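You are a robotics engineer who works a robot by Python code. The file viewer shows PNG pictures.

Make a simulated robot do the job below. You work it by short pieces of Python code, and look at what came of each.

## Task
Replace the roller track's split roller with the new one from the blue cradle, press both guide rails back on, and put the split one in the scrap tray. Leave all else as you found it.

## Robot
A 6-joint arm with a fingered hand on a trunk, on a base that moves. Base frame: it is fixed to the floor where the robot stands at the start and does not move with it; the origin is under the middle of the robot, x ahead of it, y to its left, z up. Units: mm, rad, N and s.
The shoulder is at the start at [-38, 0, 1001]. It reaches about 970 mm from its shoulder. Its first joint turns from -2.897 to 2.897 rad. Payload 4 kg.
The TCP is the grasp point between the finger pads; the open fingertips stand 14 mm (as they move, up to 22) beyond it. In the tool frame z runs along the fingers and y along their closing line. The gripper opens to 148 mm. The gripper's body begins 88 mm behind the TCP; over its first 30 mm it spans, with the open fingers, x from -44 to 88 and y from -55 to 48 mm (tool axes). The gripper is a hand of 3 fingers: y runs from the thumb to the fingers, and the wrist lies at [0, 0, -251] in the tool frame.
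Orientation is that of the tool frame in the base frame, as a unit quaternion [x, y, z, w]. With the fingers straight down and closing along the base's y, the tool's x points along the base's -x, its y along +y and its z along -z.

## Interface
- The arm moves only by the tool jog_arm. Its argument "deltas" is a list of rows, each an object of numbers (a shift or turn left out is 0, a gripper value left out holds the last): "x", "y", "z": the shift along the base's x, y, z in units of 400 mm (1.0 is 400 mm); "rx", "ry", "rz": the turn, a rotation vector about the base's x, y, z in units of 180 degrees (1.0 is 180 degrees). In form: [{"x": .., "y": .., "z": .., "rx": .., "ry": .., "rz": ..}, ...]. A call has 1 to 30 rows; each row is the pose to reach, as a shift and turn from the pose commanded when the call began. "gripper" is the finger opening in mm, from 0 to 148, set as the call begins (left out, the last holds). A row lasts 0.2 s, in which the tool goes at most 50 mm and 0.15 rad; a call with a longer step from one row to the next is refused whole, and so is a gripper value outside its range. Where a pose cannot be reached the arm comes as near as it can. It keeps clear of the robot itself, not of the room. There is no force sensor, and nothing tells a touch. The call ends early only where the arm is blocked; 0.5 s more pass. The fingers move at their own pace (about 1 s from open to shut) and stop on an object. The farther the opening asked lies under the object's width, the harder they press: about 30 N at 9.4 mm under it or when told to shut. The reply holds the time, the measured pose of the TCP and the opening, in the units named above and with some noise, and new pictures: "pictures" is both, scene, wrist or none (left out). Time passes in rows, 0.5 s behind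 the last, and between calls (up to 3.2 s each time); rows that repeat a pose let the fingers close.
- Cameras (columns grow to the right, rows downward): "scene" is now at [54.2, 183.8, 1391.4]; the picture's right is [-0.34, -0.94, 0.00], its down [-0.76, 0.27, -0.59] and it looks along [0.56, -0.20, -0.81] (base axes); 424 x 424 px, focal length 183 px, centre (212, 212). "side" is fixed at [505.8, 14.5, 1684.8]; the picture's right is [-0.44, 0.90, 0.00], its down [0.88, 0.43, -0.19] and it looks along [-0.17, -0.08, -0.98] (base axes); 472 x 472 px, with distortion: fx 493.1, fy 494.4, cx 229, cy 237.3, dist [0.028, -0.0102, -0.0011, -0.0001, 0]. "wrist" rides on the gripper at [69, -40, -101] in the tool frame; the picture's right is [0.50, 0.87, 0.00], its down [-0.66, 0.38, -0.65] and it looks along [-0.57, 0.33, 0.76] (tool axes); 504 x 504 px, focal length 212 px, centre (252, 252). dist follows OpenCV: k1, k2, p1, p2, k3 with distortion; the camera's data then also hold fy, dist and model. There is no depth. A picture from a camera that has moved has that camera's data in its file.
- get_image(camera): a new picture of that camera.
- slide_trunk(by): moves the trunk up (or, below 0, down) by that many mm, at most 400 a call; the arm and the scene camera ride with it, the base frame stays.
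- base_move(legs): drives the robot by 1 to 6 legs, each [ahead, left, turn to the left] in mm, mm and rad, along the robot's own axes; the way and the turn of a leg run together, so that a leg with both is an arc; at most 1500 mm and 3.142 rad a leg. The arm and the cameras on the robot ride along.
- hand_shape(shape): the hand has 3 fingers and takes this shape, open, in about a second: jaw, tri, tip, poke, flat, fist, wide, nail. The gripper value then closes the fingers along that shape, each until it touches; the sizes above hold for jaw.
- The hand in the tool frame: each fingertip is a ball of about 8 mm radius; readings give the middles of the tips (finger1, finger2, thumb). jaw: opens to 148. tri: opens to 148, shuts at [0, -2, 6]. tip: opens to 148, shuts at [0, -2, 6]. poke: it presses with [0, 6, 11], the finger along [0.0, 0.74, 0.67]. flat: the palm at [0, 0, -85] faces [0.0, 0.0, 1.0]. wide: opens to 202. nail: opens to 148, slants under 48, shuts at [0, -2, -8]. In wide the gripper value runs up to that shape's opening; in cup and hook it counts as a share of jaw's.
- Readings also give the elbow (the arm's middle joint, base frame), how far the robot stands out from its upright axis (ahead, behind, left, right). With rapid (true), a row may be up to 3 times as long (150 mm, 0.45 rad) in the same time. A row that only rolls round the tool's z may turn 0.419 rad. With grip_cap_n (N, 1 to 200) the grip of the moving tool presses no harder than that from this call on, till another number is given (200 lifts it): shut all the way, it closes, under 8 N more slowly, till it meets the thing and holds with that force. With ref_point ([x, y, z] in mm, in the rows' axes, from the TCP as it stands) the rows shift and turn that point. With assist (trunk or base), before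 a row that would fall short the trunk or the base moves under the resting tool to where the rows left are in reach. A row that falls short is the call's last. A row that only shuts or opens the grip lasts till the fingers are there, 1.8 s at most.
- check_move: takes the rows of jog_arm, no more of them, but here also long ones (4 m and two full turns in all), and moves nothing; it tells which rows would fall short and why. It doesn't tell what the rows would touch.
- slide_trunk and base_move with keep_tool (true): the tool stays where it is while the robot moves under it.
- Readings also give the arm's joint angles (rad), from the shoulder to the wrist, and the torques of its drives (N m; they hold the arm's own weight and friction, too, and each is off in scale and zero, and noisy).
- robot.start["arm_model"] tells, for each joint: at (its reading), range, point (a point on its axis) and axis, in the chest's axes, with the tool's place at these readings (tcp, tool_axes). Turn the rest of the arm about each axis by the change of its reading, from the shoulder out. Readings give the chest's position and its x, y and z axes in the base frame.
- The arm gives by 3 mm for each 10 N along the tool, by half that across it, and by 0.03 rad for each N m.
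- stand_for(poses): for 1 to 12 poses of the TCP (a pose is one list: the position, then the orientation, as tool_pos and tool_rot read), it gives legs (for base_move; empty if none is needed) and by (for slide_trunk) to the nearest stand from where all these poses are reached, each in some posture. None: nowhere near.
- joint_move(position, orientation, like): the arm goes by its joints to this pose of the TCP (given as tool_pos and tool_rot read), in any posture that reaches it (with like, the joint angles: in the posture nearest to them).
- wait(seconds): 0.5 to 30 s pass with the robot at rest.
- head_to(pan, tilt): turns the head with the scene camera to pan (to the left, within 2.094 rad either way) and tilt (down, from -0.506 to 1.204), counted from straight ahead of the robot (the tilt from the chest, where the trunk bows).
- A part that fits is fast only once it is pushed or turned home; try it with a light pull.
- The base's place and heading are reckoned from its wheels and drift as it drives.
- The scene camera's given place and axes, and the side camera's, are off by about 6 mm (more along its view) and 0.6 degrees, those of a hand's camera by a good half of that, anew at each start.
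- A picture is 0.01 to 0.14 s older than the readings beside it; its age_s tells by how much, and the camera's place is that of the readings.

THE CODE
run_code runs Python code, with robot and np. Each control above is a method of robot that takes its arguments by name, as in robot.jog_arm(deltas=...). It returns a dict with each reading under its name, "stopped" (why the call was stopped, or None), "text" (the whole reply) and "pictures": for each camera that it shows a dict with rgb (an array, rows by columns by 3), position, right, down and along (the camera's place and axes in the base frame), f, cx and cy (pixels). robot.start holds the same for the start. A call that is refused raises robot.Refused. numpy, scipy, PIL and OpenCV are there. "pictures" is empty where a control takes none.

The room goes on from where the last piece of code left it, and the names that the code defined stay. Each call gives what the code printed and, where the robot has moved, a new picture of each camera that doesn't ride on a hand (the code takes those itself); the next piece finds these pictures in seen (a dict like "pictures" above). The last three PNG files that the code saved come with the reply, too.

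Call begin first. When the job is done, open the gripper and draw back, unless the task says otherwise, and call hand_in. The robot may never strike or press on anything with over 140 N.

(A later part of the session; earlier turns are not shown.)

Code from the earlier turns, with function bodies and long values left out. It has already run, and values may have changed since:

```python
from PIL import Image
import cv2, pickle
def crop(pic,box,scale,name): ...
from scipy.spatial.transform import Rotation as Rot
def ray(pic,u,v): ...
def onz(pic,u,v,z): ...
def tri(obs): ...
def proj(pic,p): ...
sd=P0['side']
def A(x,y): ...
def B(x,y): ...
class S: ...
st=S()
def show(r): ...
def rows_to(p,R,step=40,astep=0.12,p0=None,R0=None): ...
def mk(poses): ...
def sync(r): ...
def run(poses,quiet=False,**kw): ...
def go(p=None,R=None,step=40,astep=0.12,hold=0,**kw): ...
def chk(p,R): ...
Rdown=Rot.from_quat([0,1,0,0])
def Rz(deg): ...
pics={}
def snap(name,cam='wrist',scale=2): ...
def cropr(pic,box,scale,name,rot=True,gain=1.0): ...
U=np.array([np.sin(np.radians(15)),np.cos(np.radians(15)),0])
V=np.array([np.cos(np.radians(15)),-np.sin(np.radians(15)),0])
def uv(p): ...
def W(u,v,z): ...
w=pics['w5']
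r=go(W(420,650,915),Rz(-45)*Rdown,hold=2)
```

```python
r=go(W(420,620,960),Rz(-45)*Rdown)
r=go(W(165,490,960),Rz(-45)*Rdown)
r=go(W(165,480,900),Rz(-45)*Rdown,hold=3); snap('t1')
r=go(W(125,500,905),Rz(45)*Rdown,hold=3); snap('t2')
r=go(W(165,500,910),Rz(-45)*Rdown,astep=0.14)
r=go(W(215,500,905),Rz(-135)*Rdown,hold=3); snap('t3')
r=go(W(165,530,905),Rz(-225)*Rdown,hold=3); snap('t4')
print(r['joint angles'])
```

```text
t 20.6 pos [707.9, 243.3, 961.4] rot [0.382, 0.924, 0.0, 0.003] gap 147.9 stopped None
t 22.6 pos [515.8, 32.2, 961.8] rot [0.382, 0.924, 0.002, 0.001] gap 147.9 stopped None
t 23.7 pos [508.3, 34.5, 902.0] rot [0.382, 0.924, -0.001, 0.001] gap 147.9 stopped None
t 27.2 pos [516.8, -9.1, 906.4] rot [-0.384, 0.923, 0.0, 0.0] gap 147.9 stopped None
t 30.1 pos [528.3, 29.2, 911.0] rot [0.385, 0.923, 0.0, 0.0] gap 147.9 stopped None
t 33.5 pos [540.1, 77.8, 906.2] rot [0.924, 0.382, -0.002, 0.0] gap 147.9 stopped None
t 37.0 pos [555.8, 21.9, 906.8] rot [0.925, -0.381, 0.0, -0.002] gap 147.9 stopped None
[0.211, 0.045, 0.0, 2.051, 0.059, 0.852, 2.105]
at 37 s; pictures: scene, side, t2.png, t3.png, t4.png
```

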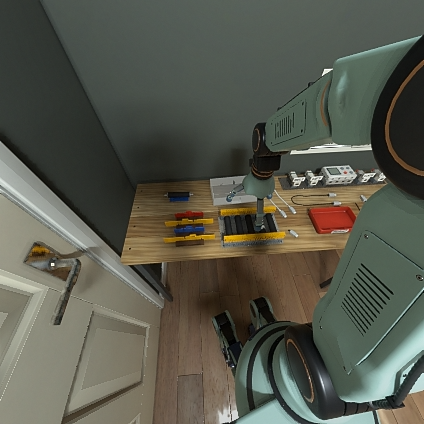

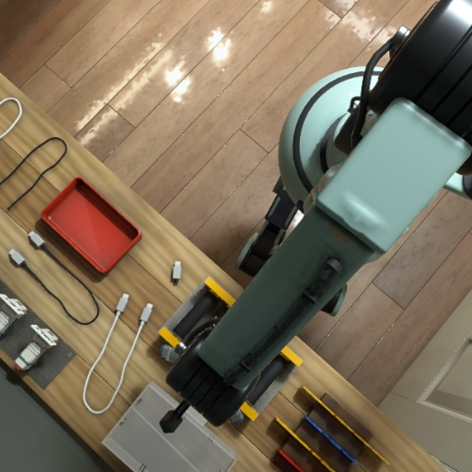

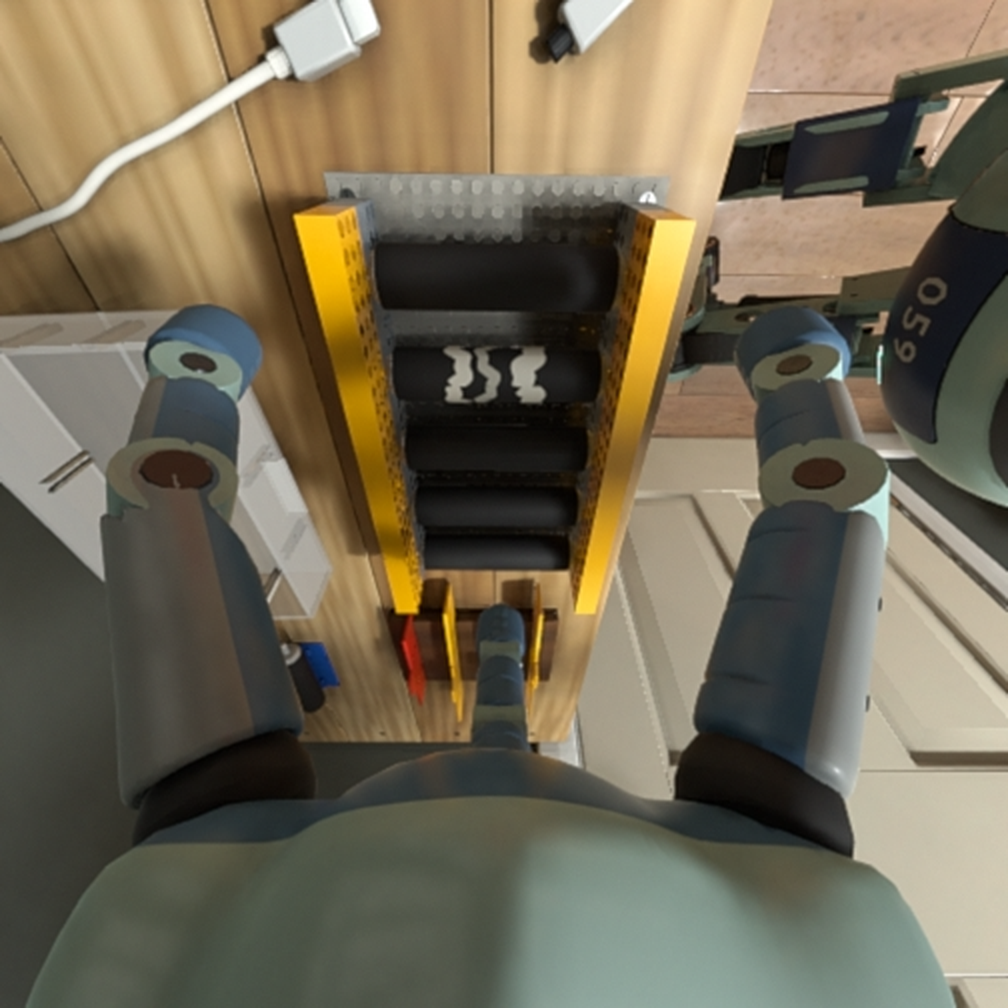

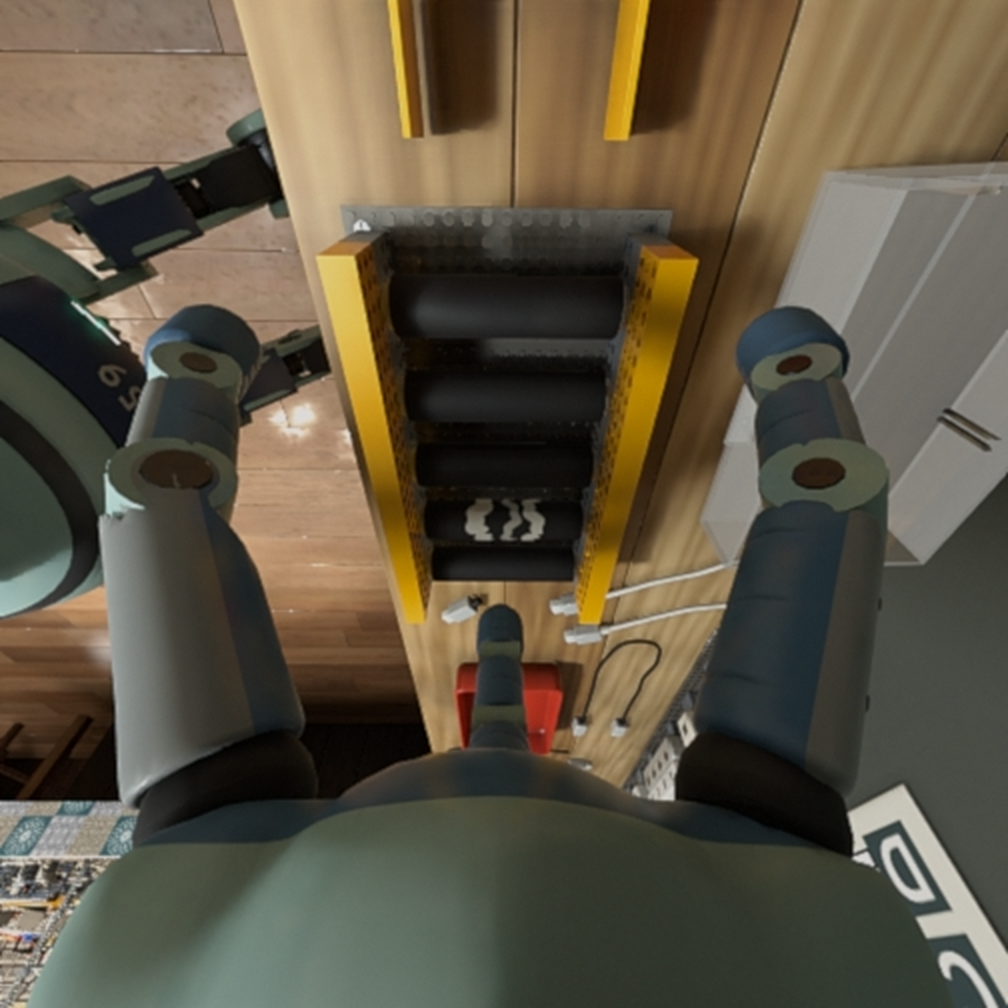

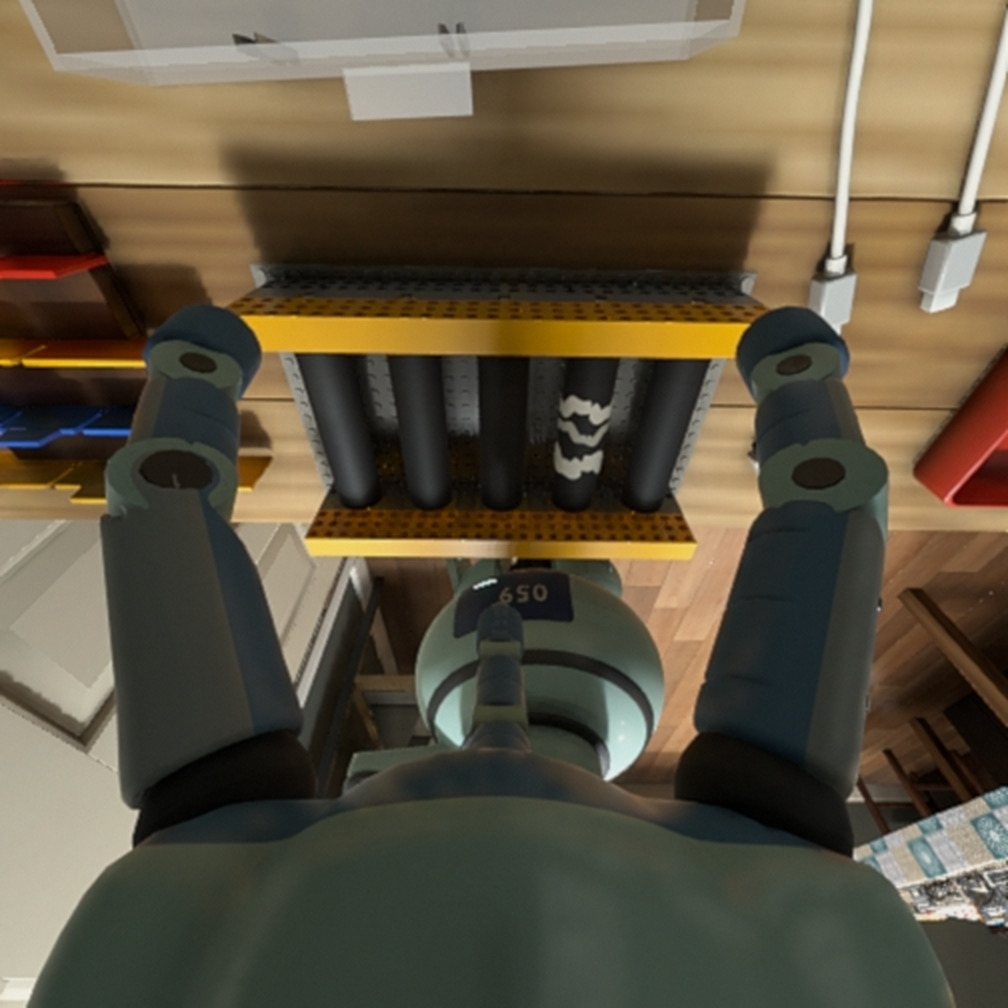

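```python
from scipy.optimize import least_squares
for k in ['t1','t2','t3','t4']: print(k,{a:b for a,b in pics[k].items() if a!='rgb'})
r=robot.get_image(camera='wrist'); print(r.keys()); print(r['text'])
cropr(pics['t1'],(115,140,390,300),5,'a.png',rot=False)
cropr(pics['t2'],(135,75,365,320),5,'b.png',rot=False)
cropr(pics['t3'],(135,85,365,330),5,'c.png',rot=False)
```

```text
t1 {'position': array([ 432. ,   56.6, 1002.2]), 'right': array([ 0.26,  0.97, -0.  ]), 'down': array([ 0.73, -0.19,  0.65]), 'along': array([ 0.63, -0.17, -0.76]), 'f': 211.7, 'cx': 252.0, 'cy': 252.0, 'age_s': 0.028, 'tool_pos': None, 'tool_rot': None}
t2 {'position': array([ 496.3,  -86.8, 1006.3]), 'right': array([-0.97,  0.26,  0.  ]), 'down': array([0.19, 0.73, 0.65]), 'along': array([ 0.17,  0.63, -0.76]), 'f': 211.7, 'cx': 252.0, 'cy': 252.0, 'age_s': 0.043, 'tool_pos': None, 'tool_rot': None}
t3 {'position': array([ 560.9,  154.6, 1006.5]), 'right': array([ 0.97, -0.26, -0.  ]), 'down': array([-0.19, -0.73,  0.65]), 'along': array([-0.17, -0.63, -0.76]), 'f': 211.7, 'cx': 252.0, 'cy': 252.0, 'age_s': 0.038, 'tool_pos': None, 'tool_rot': None}
t4 {'position': array([ 633. ,    1.6, 1006.3]), 'right': array([-0.25, -0.97, -0.  ]), 'down': array([-0.73,  0.19,  0.65]), 'along': array([-0.63,  0.17, -0.76]), 'f': 211.7, 'cx': 252.0, 'cy': 252.0, 'age_s': 0.054, 'tool_pos': None, 'tool_rot': None}
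dict_keys(['stopped', 'text', 'taken', 'pictures'])
taken
at 37 s; pictures: a.png, b.png, c.png
```

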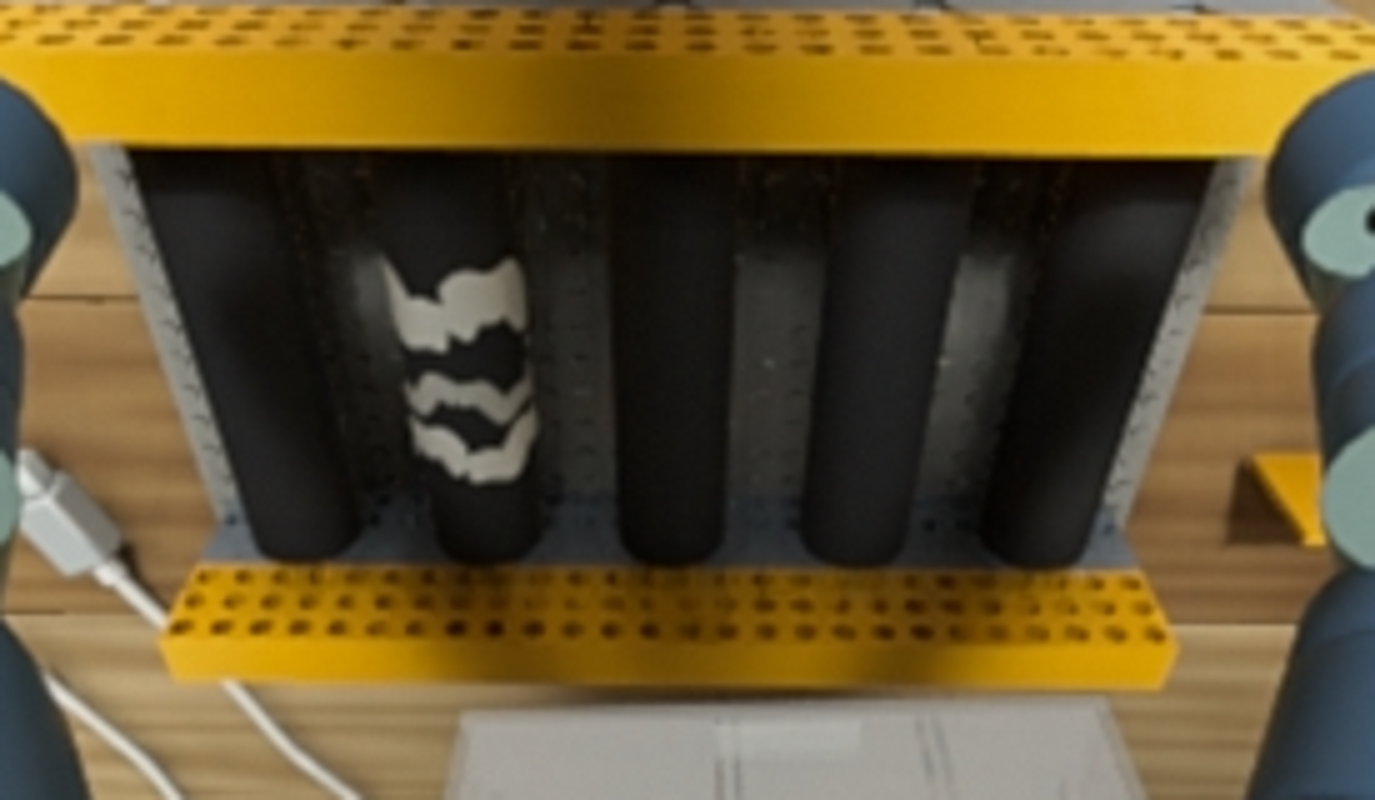

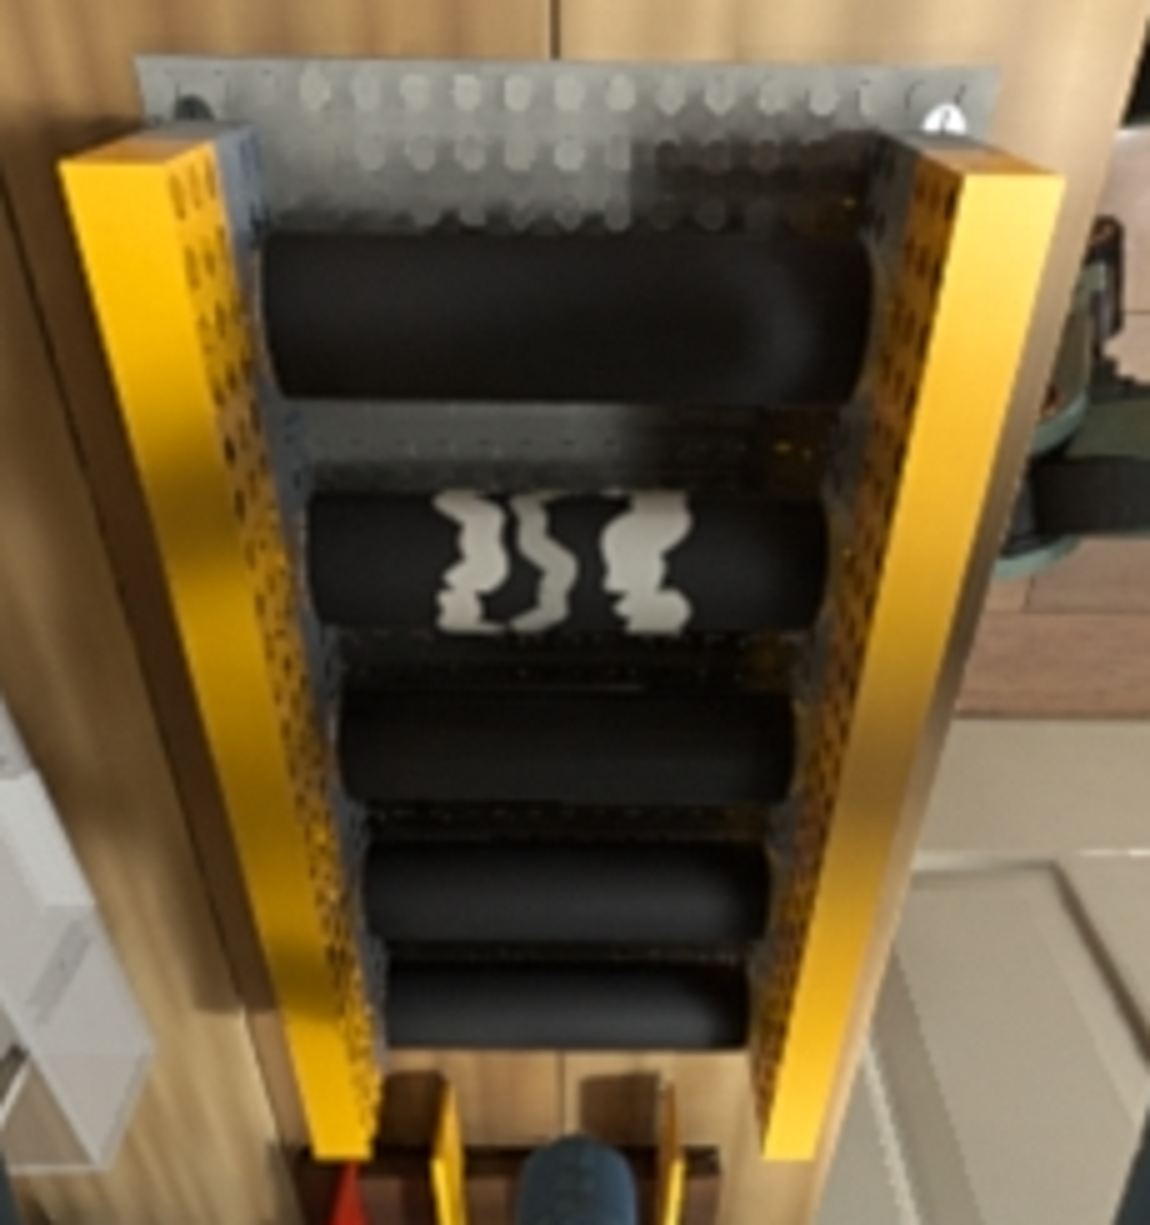

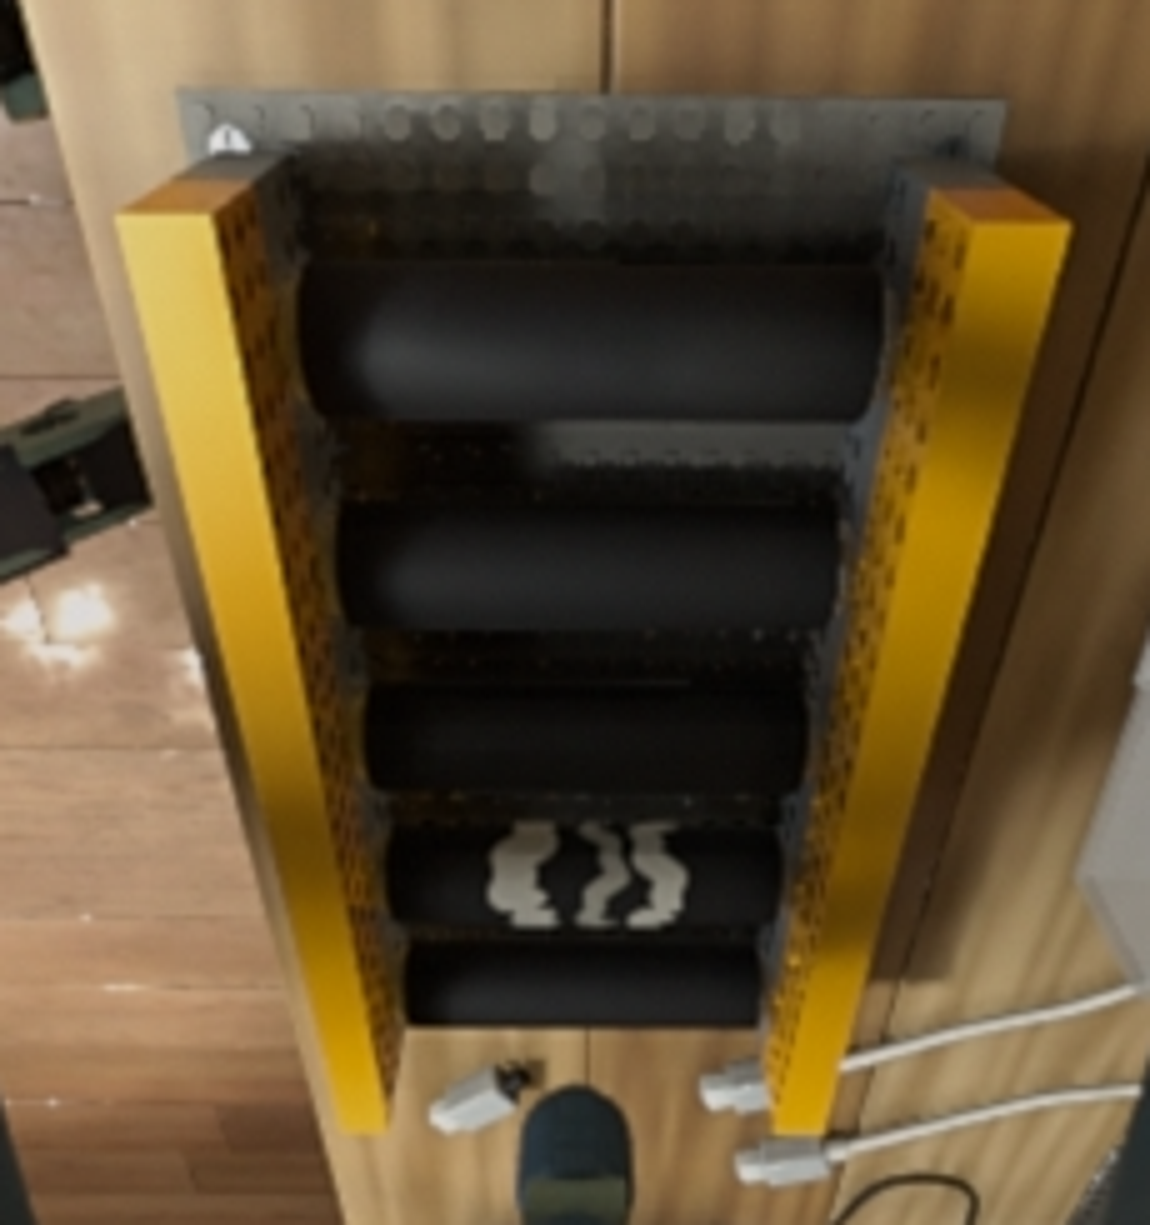

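```python
def c(name,off,s): return lambda x,y:(name,off[0]+x/s,off[1]+y/s)
a1=c('t1',(115,140),5);a2=c('t2',(135,75),5);a3=c('t3',(135,85),5);a4=c('t4',(0,0),2)
# key: rail, u side, v side, top/bottom
OBS=[(('F',-1,-1,1),a1(158,640)),(('F',-1,1,1),a1(176,680)),(('F',1,-1,1),a1(1179,648)),(('F',1,1,1),a1(1162,689)),(('F',-1,-1,0),a1(196,562)),(('F',1,-1,0),a1(1141,570)),
(('F',-1,1,1),a2(58,163)),(('F',-1,-1,1),a2(165,165)),(('F',1,1,1),a2(315,1158)),(('F',1,-1,1),a2(370,1159)),(('N',-1,1,1),a2(965,175)),(('N',-1,-1,1),a2(1065,176)),(('N',1,1,1),a2(764,1160)),(('N',1,-1,1),a2(811,1160)),(('F',-1,-1,0),a2(213,141)),(('N',-1,1,0),a2(921,150)),(('B',-1,1,0),a2(135,56)),(('B',-1,-1,0),a2(1000,67)),
(('N',1,-1,1),a3(116,213)),(('N',1,1,1),a3(214,214)),(('N',-1,-1,1),a3(339,1133)),(('N',-1,1,1),a3(386,1133)),(('F',1,-1,1),a3(972,223)),(('F',1,1,1),a3(1073,224)),(('F',-1,-1,1),a3(775,1135)),(('F',-1,1,1),a3(825,1135)),(('N',1,1,0),a3(253,180)),(('F',1,-1,0),a3(930,190)),(('B',1,-1,0),a3(176,90)),(('B',1,1,0),a3(1007,101)),
(('N',1,-1,1),a4(310,555)),(('N',-1,-1,1),a4(692,558)),(('N',1,1,1),a4(304,539)),(('N',-1,1,1),a4(698,542)),(('B',1,1,0),a4(250,265)),(('B',-1,1,0),a4(756,272))]
def corr(pic,cc,e=None):
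    M=np.stack([pic['right'],pic['down'],pic['along']],1); M=Rot.from_matrix(M).as_matrix()
    pos=np.array(pic['position'])+M@cc[3:6]; M2=M@Rot.from_rotvec(cc[:3]).as_matrix()
    if e is not None: pos=pos+e[3:]; M2=Rot.from_rotvec(e[:3]).as_matrix()@M2
    q=dict(pic); q.update(position=pos,right=M2[:,0],down=M2[:,1],along=M2[:,2]); 
    if len(cc)>6: q['f']=pic['f']*(1+cc[6])
    return q
def mpt(m,k):
    x0,y0,yaw,L,wd,sp,zt,h,BL,BW,zb=m
    Uu=np.array([np.sin(yaw),np.cos(yaw),0]);Vv=np.array([np.cos(yaw),-np.sin(yaw),0])
    if k[0]=='B': u,v,z=k[1]*BL/2,k[2]*BW/2,zb
    else: u,v,z=k[1]*L/2,(sp/2 if k[0]=='F' else -sp/2)+k[2]*wd/2,zt-h*(1-k[3])
    return np.array([x0,y0,z])+u*Uu+v*Vv
names=['t1','t2','t3','t4']
def res(x):
    m=x[:11];cc=x[11:18];E=x[18:].reshape(-1,6)
    cp={n:corr(pics[n],cc,E[i]) for i,n in enumerate(names)}
    out=[(proj(cp[n],mpt(m,k))[0]-[u,v])/0.4 for k,(n,u,v) in OBS]
    return np.concatenate(out+[cc[:3]/0.006,cc[3:6]/3,cc[6:]/0.003,(E[:,:3]/0.002).ravel(),(E[:,3:]/0.4).ravel()])
x0=np.r_[527,30,0.26,208,16,112,857,26,224,136,803,np.zeros(7),np.zeros(6*len(names))]
s=least_squares(res,x0,x_scale='jac')
np.set_printoptions(precision=3)
print(s.x[:11],np.degrees(s.x[2]));print(s.x[11:18]);print(s.x[18:].reshape(-1,6))
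print('rms',np.sqrt(np.mean(s.fun[:2*len(OBS)]**2))*0.4)
print(np.sqrt(np.diag(np.linalg.inv(s.jac.T@s.jac)))[:18])
CC=s.x[11:18];MM=s.x[:11]
```

```text
[528.884  28.605   0.269 204.901  12.518 110.407 851.271  23.029 220.418 133.361 799.522] 15.431677500989968
[ 0.003  0.003  0.001  0.869 -0.87  -0.743  0.003]
[[-0.001  0.002  0.    -0.175 -0.147 -0.22 ]
 [ 0.001 -0.     0.     0.017  0.221  0.077]
 [-0.001 -0.     0.001  0.104  0.008 -0.065]
 [-0.002  0.    -0.001  0.054 -0.081  0.207]]
rms 0.23294229290215207
[0.279 0.277 0.006 3.686 0.265 1.946 4.084 0.541 3.925 2.428 4.802 0.002 0.004 0.004 0.794 2.602 2.709 0.003]
at 37 s; pictures: none, as the robot has not moved
```

```python
def Rax(ax,deg): return Rot.from_rotvec(np.array(ax,float)*np.radians(deg))
def snapq(name,cam='wrist'):
    r=robot.get_image(camera=cam); pic=r['pictures'][cam]; pics[name]=pic; pic['r']=st.last; return pic
r=go(W(230,500,930),Rz(-135)*Rdown,astep=0.14,hold=3); snapq('t5')
r=go(W(300,500,905),Rz(-135)*Rdown,hold=3); snapq('t6')
r=go(W(200,500,990),Rz(-135)*Rdown,hold=3); snapq('t7')
# tilt so the camera looks more straight down / more level
r=go(W(170,500,950),Rax(V,-25)*Rz(-135)*Rdown,hold=3); snapq('t8')
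print(pics['t8']['along'])
r=go(W(200,500,950),Rax(V,20)*Rz(-135)*Rdown,hold=3); snapq('t9')
print(pics['t9']['along'])
r=go(W(165,470,950),Rz(-45)*Rdown,astep=0.14,hold=3); snapq('t10')
r=go(W(165,420,900),Rz(-45)*Rdown,astep=0.14,hold=3); snapq('t11')
Image.fromarray(np.vstack([np.hstack([pics[k]['rgb'] for k in ks]) for ks in (['t5','t6','t7'],['t8','t9','t10'])])).save('a.png')
```

```text
t 40.1 pos [543.9, 91.5, 931.0] rot [0.924, 0.382, 0.002, 0.001] gap 147.9 stopped None
t 41.2 pos [562.4, 158.4, 906.1] rot [0.924, 0.382, 0.001, 0.001] gap 147.9 stopped None
t 42.7 pos [536.8, 64.8, 991.1] rot [0.924, 0.382, 0.002, 0.001] gap 147.9 stopped None
t 44.2 pos [529.4, 33.9, 950.2] rot [0.903, 0.372, -0.131, 0.171] gap 147.9 stopped None
[-0.24  -0.879 -0.412]
t 46.3 pos [536.5, 62.3, 951.4] rot [0.91, 0.376, 0.107, -0.137] gap 147.9 stopped None
[-0.09  -0.342 -0.935]
t 49.4 pos [497.9, 37.7, 950.5] rot [0.383, 0.924, -0.002, -0.001] gap 147.9 stopped None
t 50.5 pos [449.3, 48.4, 900.8] rot [0.384, 0.923, -0.001, -0.001] gap 147.9 stopped None
at 51 s; pictures: scene, side, a.png
```

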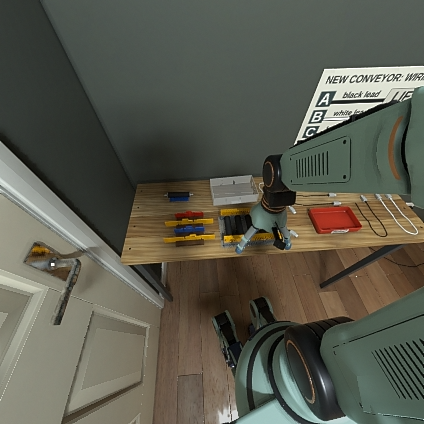

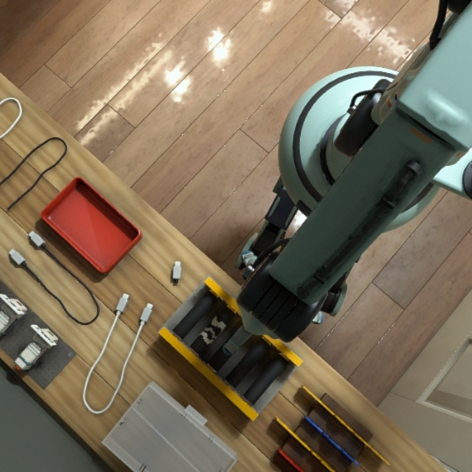

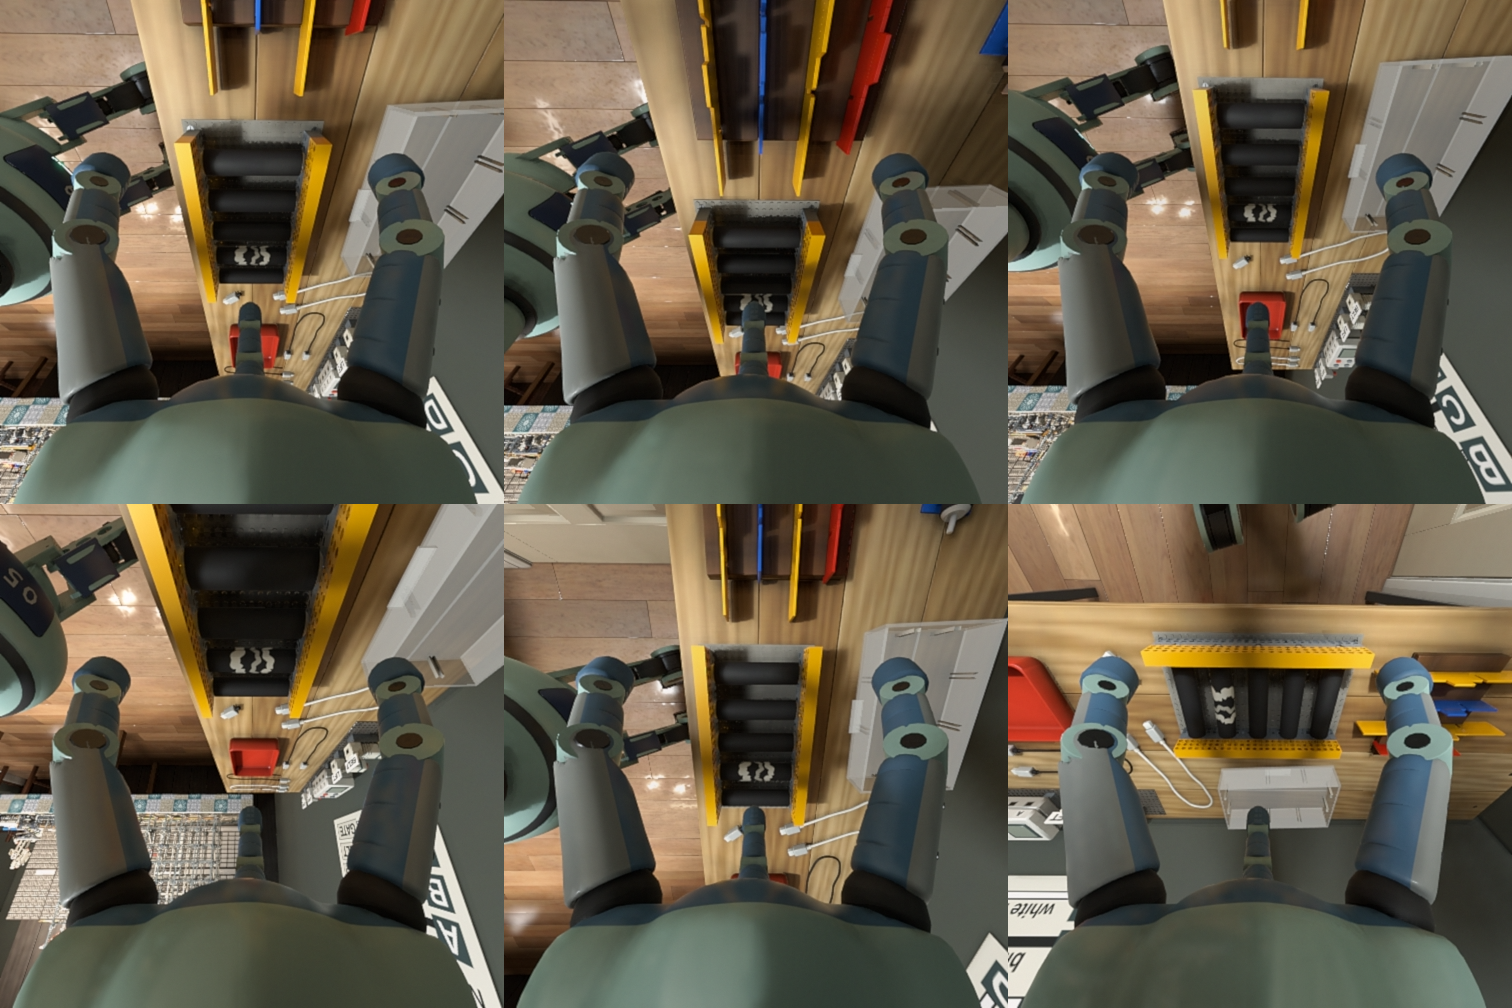

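```python
from scipy.ndimage import map_coordinates
import itertools
def box_corners(c,M,half):
    return {s:c+M@(np.array(s)*half) for s in itertools.product((-1,1),repeat=3)}
def sil_edges(c,M,half,campos):
    # silhouette edges as (axis, signs) in local normalised coords
    q=M.T@(campos-c); vis=lambda ax,s: s*q[ax]>half[ax]
    out=[]
    for ax in range(3):
        o=[i for i in range(3) if i!=ax]
        for s1 in(-1,1):
            for s2 in(-1,1):
                if vis(o[0],s1)!=vis(o[1],s2):
                    a=np.zeros(3);a[o[0]]=s1;a[o[1]]=s2;b=a.copy();a[ax]=-1;b[ax]=1;out.append((a,b))
    return out
def isyellow(c): 
    return (c[0]>70)&(c[2]<0.42*c[0])&(c[1]>0.5*c[0])
def yscore(pr): return (pr[:,0]+pr[:,1])/2-2.0*pr[:,2]
def find_edges(pic,cp,c,M,half,rng=3.0,spacing=3,skipbottom=False):
    img=pic['rgb'].astype(float); out=[]
    cen=proj(cp,c)[0]
    for a,b in sil_edges(c,M,half,cp['position']):
        if skipbottom and a[2]<0 and b[2]<0: continue
        A_=c+M@(a*half);B_=c+M@(b*half)
        if min((A_-cp['position'])@cp['along'],(B_-cp['position'])@cp['along'])<15: continue
        pa,pb=proj(cp,[A_,B_]); ln=np.linalg.norm(pb-pa)
        if ln<6: continue
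        t=(pb-pa)/ln;n=np.array([-t[1],t[0]])
        if n@(pa-cen)<0:n=-n
        for s in np.arange(2.5,ln-2.4,spacing)/ln:
            l=a+(b-a)*s; p=proj(cp,c+M@(l*half))[0]
            if min(np.linalg.norm(p-pa),np.linalg.norm(p-pb))<2: continue
            if not(8<p[0]<img.shape[1]-8 and 8<p[1]<img.shape[0]-8): continue
            ts=np.arange(-rng-2,rng+2.01,0.25); pts=p[None]+ts[:,None]*n
            pr=np.mean([np.stack([map_coordinates(img[...,k],[pts[:,1]-.5+o*t[1],pts[:,0]-.5+o*t[0]],order=1) for k in range(3)],1) for o in(-1,0,1)],0)
            y=yscore(pr); g=y[:-4]-y[4:]; tg=ts[2:-2]
            ok=np.abs(tg)<=rng; i=np.argmax(np.where(ok,g,-1e9))+2
            if i<8 or i>len(ts)-9: continue
            ci=pr[i-8];co=pr[i+8]
            if not isyellow(ci) or y[i-8]-y[i+8]<45: continue
            d=ci-co; f=(pr[i-8:i+9]-co)@d/(d@d)
            j=np.where((f[:-1]>=.5)&(f[1:]<.5))[0]
            if len(j)!=1: continue
            j=j[0]; te=ts[i-8+j]+0.25*(f[j]-.5)/(f[j]-f[j+1])
            out.append((l,p+te*n,n))
    return out
def railbox(m,k):
    x0,y0,yaw,L,wd,sp,zt,h=m[:8]
    Uu=np.array([np.sin(yaw),np.cos(yaw),0]);Vv=np.array([np.cos(yaw),-np.sin(yaw),0])
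    M=np.stack([Uu,-Vv,[0,0,1.]],1)
    return np.array([x0,y0,zt-h/2])+Vv*sp/2*(1 if k=='F' else -1),M,np.array([L,wd,h])/2
names=['t%d'%i for i in range(1,12)]
x=np.r_[MM,CC,np.zeros(6*len(names)),0]
for it in range(3):
    ED={}
    for i,n in enumerate(names):
        cp=corr(pics[n],x[11:18],x[18:-1].reshape(-1,6)[i])
        for k in 'NF':
            e=find_edges(pics[n],cp,*railbox(x,k),rng=3.0 if it<2 else 1.5)
            if e: ED[n,k]=[np.array(z) for z in zip(*e)]
    def res2(x):
        m=x[:11];cc=x[11:18];E=x[18:-1].reshape(-1,6)
        cp={n:corr(pics[n],cc,E[i]) for i,n in enumerate(names)}
        out=[]
        for (n,k),(l,p,nn) in ED.items():
            c_,M,h=railbox(m,k); out.append((((proj(cp[n],c_+(l*h)@M.T)-p)*nn).sum(1)+x[-1])/0.6)
        out+=[(proj(cp[n],mpt(m,k))[0]-[u,v])/0.5 for k,(n,u,v) in OBS]
        return np.concatenate(out+[cc[:3]/0.006,cc[3:6]/3,cc[6:]/0.001,(E[:,:3]/0.002).ravel(),(E[:,3:]/0.4).ravel(),x[-1:]/0.2])
    s=least_squares(res2,x,x_scale='jac',loss='soft_l1'); x=s.x
    ne=sum(len(v[0]) for v in ED.values())
    print(it,ne,'rms',np.sqrt(np.mean(s.fun[:ne]**2))*.6,x[:11],np.degrees(x[2]),x[11:18],x[-1])
print(np.sqrt(np.diag(np.linalg.inv(s.jac.T@s.jac)))[:18]); print(x[18:-1].reshape(-1,6))
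CC=x[11:18].copy();MM=x[:11].copy()
```

```text
0 2499 rms 0.7957317407112762 [529.476  28.015   0.267 208.818  13.178 112.598 854.939  24.756 224.223 135.992 800.635] 15.318113780293302 [-0.002  0.008  0.001 -0.269 -0.488 -6.292  0.001] -0.842657047548142
1 2493 rms 0.7738581216240229 [529.49   28.051   0.267 208.902  13.211 112.606 855.164  24.798 224.259 136.002 800.824] 15.282875773162699 [-0.002  0.009 -0.    -0.321 -0.367 -6.461  0.001] -0.8681238707977493
2 2464 rms 0.5841543790588398 [529.218  28.087   0.267 208.656  13.15  112.462 854.851  24.593 223.881 135.835 800.641] 15.295457833204942 [-0.004  0.007 -0.001 -0.019 -0.774 -6.017 -0.   ] -0.7079283458029316
[0.266 0.284 0.004 1.044 0.128 0.561 1.52  0.217 1.181 0.835 1.747 0.001 0.003 0.003 0.68  0.991 1.362 0.001]
[[-0.005  0.002  0.     0.812 -0.162 -0.274]
 [-0.001  0.    -0.     0.194  0.441  0.82 ]
 [-0.001 -0.001 -0.002  0.559 -0.745  0.129]
 [-0.001  0.     0.     0.006 -0.373 -0.198]
 [-0.001 -0.    -0.001  0.056  0.159  0.195]
 [-0.    -0.     0.    -0.04  -0.148 -0.493]
 [-0.    -0.001 -0.001 -0.873  0.077 -0.424]
 [-0.    -0.001 -0.001  0.695  0.246  0.948]
 [ 0.    -0.005  0.002 -0.159  0.3   -0.061]
 [-0.006 -0.002  0.001 -0.63  -0.083 -0.202]
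 [-0.002  0.001  0.001 -1.157  0.027  0.26 ]]
at 51 s; pictures: none, as the robot has not moved
```

```python
i0=0
for (n,k),(l,p,nn) in ED.items():
    f=s.fun[i0:i0+len(l)]*.6-x[-1]; i0+=len(l)
    key=[tuple(int(v) if abs(abs(v)-1)<1e-9 else 0 for v in q) for q in l]
    print(n,k,' '.join('%s:%d:%.2f/%.2f'%(''.join('-0+'[v+1] for v in kk),sum(q==kk for q in key),np.median(f[[q==kk for q in key]]),np.std(f[[q==kk for q in key]])) for kk in sorted(set(key))))
def overlay(pic,cp,segs,box,scale,name,pts=None,gain=1.0,rot=False):
    a=np.asarray(pic['rgb']).astype(float); a=(255*(a/255)**(1/gain)).astype(np.uint8)
    im=np.array(Image.fromarray(a).crop(box).resize((int((box[2]-box[0])*scale),int((box[3]-box[1])*scale)),Image.BICUBIC))
    T=lambda q:tuple(int(round(v*16)) for v in ((np.array(q)-box[:2])*scale-.5))
    for sg in segs:
        pa,pb=proj(cp,[sg[0],sg[1]]); cv2.line(im,T(pa),T(pb),sg[2] if len(sg)>2 else (255,0,0),1,cv2.LINE_AA,4)
    if pts is not None:
        for q in pts: cv2.circle(im,T(q),24,(0,255,255),-1,cv2.LINE_AA,4)
    im=Image.fromarray(im)
    if rot: im=im.rotate(180)
    im.save(name)
def boxsegs(c_,M,h,col=(255,0,0)):
    C=box_corners(c_,M,h);return [(C[a],C[b],col) for a in C for b in C if sum(i!=j for i,j in zip(a,b))==1 and a<b]
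n='t3';cp=corr(pics[n],CC,x[18:-1].reshape(-1,6)[2])
overlay(pics[n],cp,boxsegs(*railbox(MM,'N'))+boxsegs(*railbox(MM,'F')),(135,85,365,330),5,'a.png',pts=np.vstack([ED[n,k][1] for k in 'NF']))
```

```text
t1 N -+0:6:0.87/0.57 0-+:82:0.71/0.26 0+-:91:0.70/0.25 ++0:4:1.36/0.18
t1 F -0+:2:0.47/0.14 -+0:5:1.13/0.49 0-+:62:0.72/1.43 0+-:53:0.62/0.27 +0+:2:0.81/0.01 ++0:5:0.42/0.47
t2 N -0-:2:2.24/0.49 -+0:2:0.41/0.13 0--:16:0.45/0.71 0++:61:0.75/0.44 +-0:4:0.70/0.41 +0+:2:0.21/0.02
t2 F --0:4:0.72/0.22 -0-:5:0.44/0.82 0-+:65:0.66/0.16 0+-:58:0.69/0.63 +0+:2:0.06/0.04 ++0:4:-0.07/0.07
t3 N --0:4:0.61/0.14 -0+:2:0.45/0.06 0--:4:-0.07/0.50 0++:52:0.75/0.20 +0-:1:2.42/0.00 ++0:3:0.54/0.19
t3 F -0+:2:0.36/0.01 -+0:4:0.59/0.14 0-+:58:0.65/0.16 0+-:49:0.72/0.71 +-0:3:0.81/0.21 +0-:5:0.67/0.17
t4 N --0:5:0.81/0.11 -0+:1:0.64/0.00 0--:5:0.73/0.39 0++:26:0.63/0.26 +-0:5:0.52/0.13 +0+:1:0.42/0.00
t4 F 0--:83:0.66/0.34 0++:68:0.58/0.32 +-0:2:1.17/0.05
t5 N --0:3:0.50/0.04 -0+:2:0.80/0.05 0--:18:0.57/1.28 0++:48:0.84/0.19 +0-:2:0.43/0.01 ++0:2:0.84/0.02
t5 F -0+:2:-0.49/0.22 -+0:3:0.85/0.30 0-+:52:0.61/0.17 0+-:49:0.61/0.65 +-0:2:0.89/0.19 +0-:4:0.61/0.29
t6 N --0:4:0.48/0.29 -0+:2:0.47/0.04 0--:5:1.31/0.46 0++:35:0.78/0.23 +0-:3:0.51/0.03 ++0:4:0.93/0.02
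t6 F -0+:2:0.68/0.06 -+0:4:0.32/0.27 0-+:31:0.55/0.31 0+-:28:0.51/0.42 +-0:4:0.61/0.05 +0-:3:0.59/0.01
t7 N --0:2:0.80/0.13 -0+:2:1.49/0.04 0--:46:2.47/0.66 0++:54:1.11/0.19 +0-:1:0.81/0.00
t7 F -0+:2:1.50/0.15 -+0:2:0.82/0.02 0-+:55:0.55/0.18 0+-:48:0.78/0.64 +-0:1:-0.06/0.00 +0-:3:1.14/0.06
t8 N --0:4:0.58/0.15 -0+:2:0.55/0.13 0--:19:0.80/0.50 0++:87:0.80/0.19
t8 F -0+:2:0.18/0.27 -+0:4:0.45/0.09 0-+:82:0.69/0.41 0+-:67:0.71/0.60
t9 N --0:3:0.68/0.26 -0+:2:0.97/0.02 0--:37:2.84/1.29 0++:59:0.87/0.21 +0+:3:0.90/0.05
t9 F -0+:2:1.22/0.04 -+0:3:0.47/0.11 0-+:57:0.55/0.12 0+-:50:0.56/0.72 +0+:4:0.69/0.23 ++0:1:1.10/0.00
t10 N -0+:4:0.73/0.07 -+0:3:0.92/0.37 0-+:74:0.51/0.29 0+-:71:0.61/0.19 +0+:4:0.59/0.06 ++0:3:0.85/0.22
t10 F -0+:2:0.36/0.52 -+0:3:0.75/0.39 0-+:53:0.71/0.24 0+-:52:0.68/0.22 +0+:2:0.71/0.00 ++0:3:0.29/0.37
t11 N -0+:3:0.20/0.12 -+0:5:0.98/0.18 0-+:73:0.68/0.29 0+-:72:0.81/0.33 +0+:2:-0.00/0.10 ++0:5:0.68/0.27
t11 F -0+:1:0.68/0.00 -+0:5:0.87/0.51 0-+:48:0.84/0.14 0+-:34:0.93/0.29 +0+:1:0.53/0.00 ++0:5:1.18/0.16
at 51 s; pictures: a.png
```

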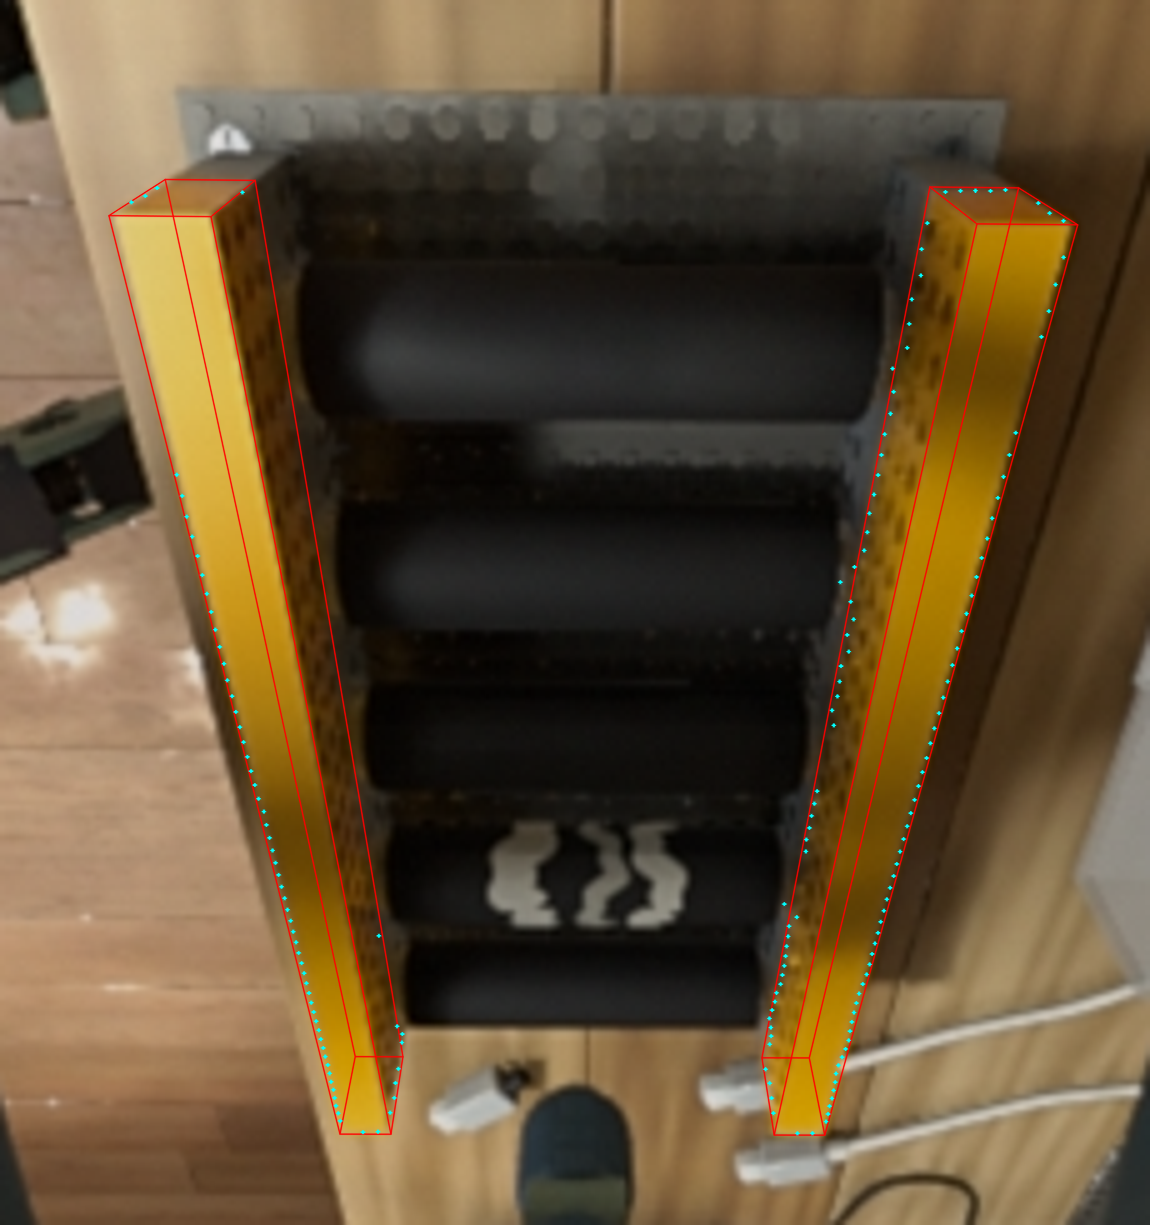

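```python
x[-1]=0
for it in range(3):
    ED={}
    for i,n in enumerate(names):
        cp=corr(pics[n],x[11:18],x[18:-1].reshape(-1,6)[i])
        for k in 'NF':
            e=find_edges(pics[n],cp,*railbox(x,k),rng=2.0,skipbottom=n not in('t1','t4','t10','t11'))
            if e: ED[n,k]=[np.array(z) for z in zip(*e)]
    def res2(x):
        m=x[:11];cc=x[11:18];E=x[18:-1].reshape(-1,6)
        cp={n:corr(pics[n],cc,E[i]) for i,n in enumerate(names)}
        out=[]
        for (n,k),(l,p,nn) in ED.items():
            c_,M,h=railbox(m,k); out.append((((proj(cp[n],c_+(l*h)@M.T)-p)*nn).sum(1)+x[-1])/0.6)
        out+=[(proj(cp[n],mpt(m,k))[0]-[u,v])/0.5 for k,(n,u,v) in OBS]
        return np.concatenate(out+[cc[:3]/0.006,cc[3:6]/3,cc[6:]/0.001,(E[:,:3]/0.002).ravel(),(E[:,3:]/0.4).ravel(),x[-1:]/0.002])
    s=least_squares(res2,x,x_scale='jac',loss='soft_l1'); x=s.x
    ne=sum(len(v[0]) for v in ED.values())
    print(it,ne,'rms',np.sqrt(np.mean(s.fun[:ne]**2))*.6,x[:11],np.degrees(x[2]),x[11:18],x[-1])
print(np.sqrt(np.diag(np.linalg.inv(s.jac.T@s.jac)))[:18]); print(x[18:-1].reshape(-1,6))
CC=x[11:18].copy();MM=x[:11].copy()
cropr(pics['t11'],(115,170,390,320),5,'a.png',gain=1.3)
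```

```text
0 1956 rms 0.4210436409279391 [529.014  28.287   0.27  205.831  12.351 111.126 853.341  22.837 221.391 134.331 800.55 ] 15.453908145712871 [-0.004  0.002 -0.001  1.128 -1.274 -2.896 -0.003] -0.0003784735605534551
1 1944 rms 0.3896126863366557 [529.044  28.271   0.27  205.889  12.353 111.136 853.173  22.751 221.451 134.328 800.462] 15.441346516537514 [-0.003  0.002 -0.001  1.12  -1.272 -2.892 -0.002] -0.0003577280705270531
2 1945 rms 0.3882518430485977 [529.045  28.262   0.269 205.886  12.347 111.116 853.199  22.751 221.442 134.307 800.488] 15.439047460930954 [-0.003  0.002 -0.001  1.09  -1.272 -2.864 -0.002] -0.0003497260627894644
[0.229 0.303 0.004 1.014 0.099 0.541 1.631 0.197 1.174 0.812 1.86  0.001 0.003 0.003 0.575 1.05  1.383 0.002]
[[-0.003  0.     0.     0.282 -0.347 -0.705]
 [-0.002  0.001 -0.001  0.138  0.811  0.655]
 [-0.001 -0.001 -0.001  0.189 -0.795  0.085]
 [-0.003 -0.001 -0.    -0.274 -0.092 -0.155]
 [-0.001  0.    -0.001  0.057  0.193  0.123]
 [-0.001 -0.     0.    -0.032 -0.251 -0.446]
 [-0.002  0.003 -0.    -0.259  0.058  0.152]
 [-0.001 -0.001  0.001  0.313  0.315 -0.098]
 [-0.    -0.002  0.001  0.355  0.333  0.229]
 [-0.003  0.     0.001 -0.431 -0.2   -0.356]
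 [ 0.     0.002  0.    -0.593  0.007  0.363]]
at 51 s; pictures: a.png
```

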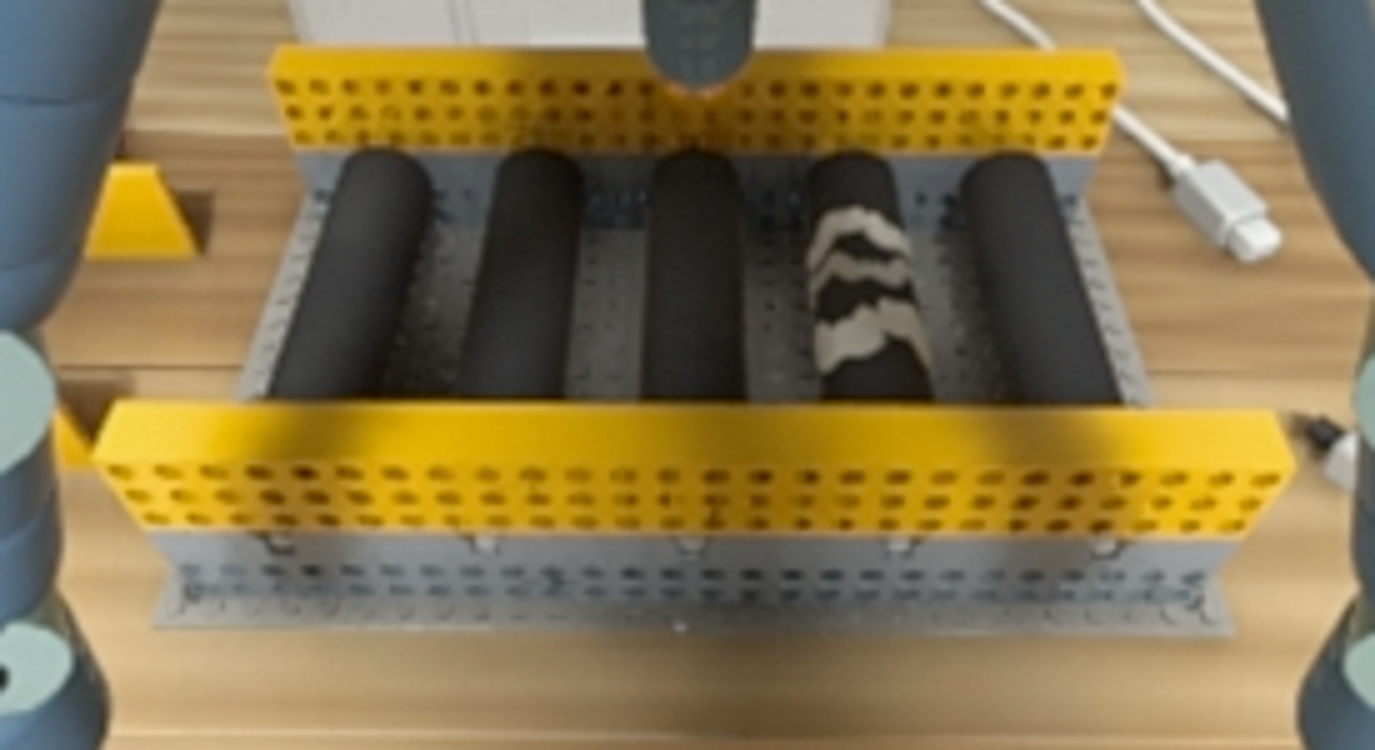

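```python
YAW=15.4
U=np.array([np.sin(np.radians(YAW)),np.cos(np.radians(YAW)),0]);V=np.array([np.cos(np.radians(YAW)),-np.sin(np.radians(YAW)),0])
C0=np.array([529.1,28.2,0])
def T(u,v,z): return C0+u*U+v*V+np.array([0,0,z])
def tc(p): return uv(np.array(p)-C0)
RG=Rz(-90-YAW)*Rdown
r=go(T(0,-51,930),RG,hold=1)
for g in (80,50,35,20,10,0):
    r=go(gripper=g,hold=4,quiet=True); print(g,r['finger_gap'],r['fingertips'])
    if g==20: snap('g20')
r=go(gripper=45,hold=3); print(r['joint angles'])
snap('g45')
w=corr(pics['w6'],CC)
for p in [(1006,108),(850,385)]: print('left end',tc(onz(w,p[0]/2,p[1]/2,799)))
w=corr(pics['w7'],CC)
for p in [(1006,163),(858,415),(500,533),(500,548),(300,220),(545,224)]: print('w7',p,tc(onz(w,p[0]/2,p[1]/2,799)))
```

```text
t 53.0 pos [482.1, 41.5, 932.0] rot [0.796, 0.605, -0.001, 0.0] gap 147.9 stopped None
80 80.4 [[42.1, 23.8, 6.1], [-42.3, 24.6, 5.9], [-0.2, -47.9, 6.2]]
50 49.6 [[28.3, 16.4, 5.7], [-28.0, 15.4, 6.3], [0.1, -33.4, 6.1]]
35 34.8 [[21.5, 13.6, 5.8], [-21.4, 12.1, 5.7], [0.0, -25.2, 5.7]]
20 21.0 [[16.2, 7.9, 6.4], [-15.1, 8.9, 5.9], [0.1, -18.0, 5.5]]
10 9.7 [[10.8, 6.1, 5.3], [-10.6, 6.2, 6.2], [-0.5, -12.9, 4.8]]
0 0.0 [[5.0, 4.1, 5.4], [-4.4, 3.0, 6.7], [0.2, -4.2, 5.3]]
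t 65.1 pos [482.0, 41.6, 932.0] rot [0.796, 0.606, 0.0, 0.001] gap 44.4 stopped None
[0.197, -0.176, 0.0, 2.25, 0.047, 0.876, 0.045]
left end [459.58    3.182 799.   ]
left end [461.479 122.196 799.   ]
w7 (1006, 163) [460.387  68.86  799.   ]
w7 (858, 415) [464.261 182.765 799.   ]
w7 (500, 533) [256.798 281.461 799.   ]
w7 (500, 548) [256.867 297.391 799.   ]
w7 (300, 220) [169.094  91.215 799.   ]
w7 (545, 224) [275.619  91.544 799.   ]
at 65 s; pictures: scene, side, g20.png, g45.png
```

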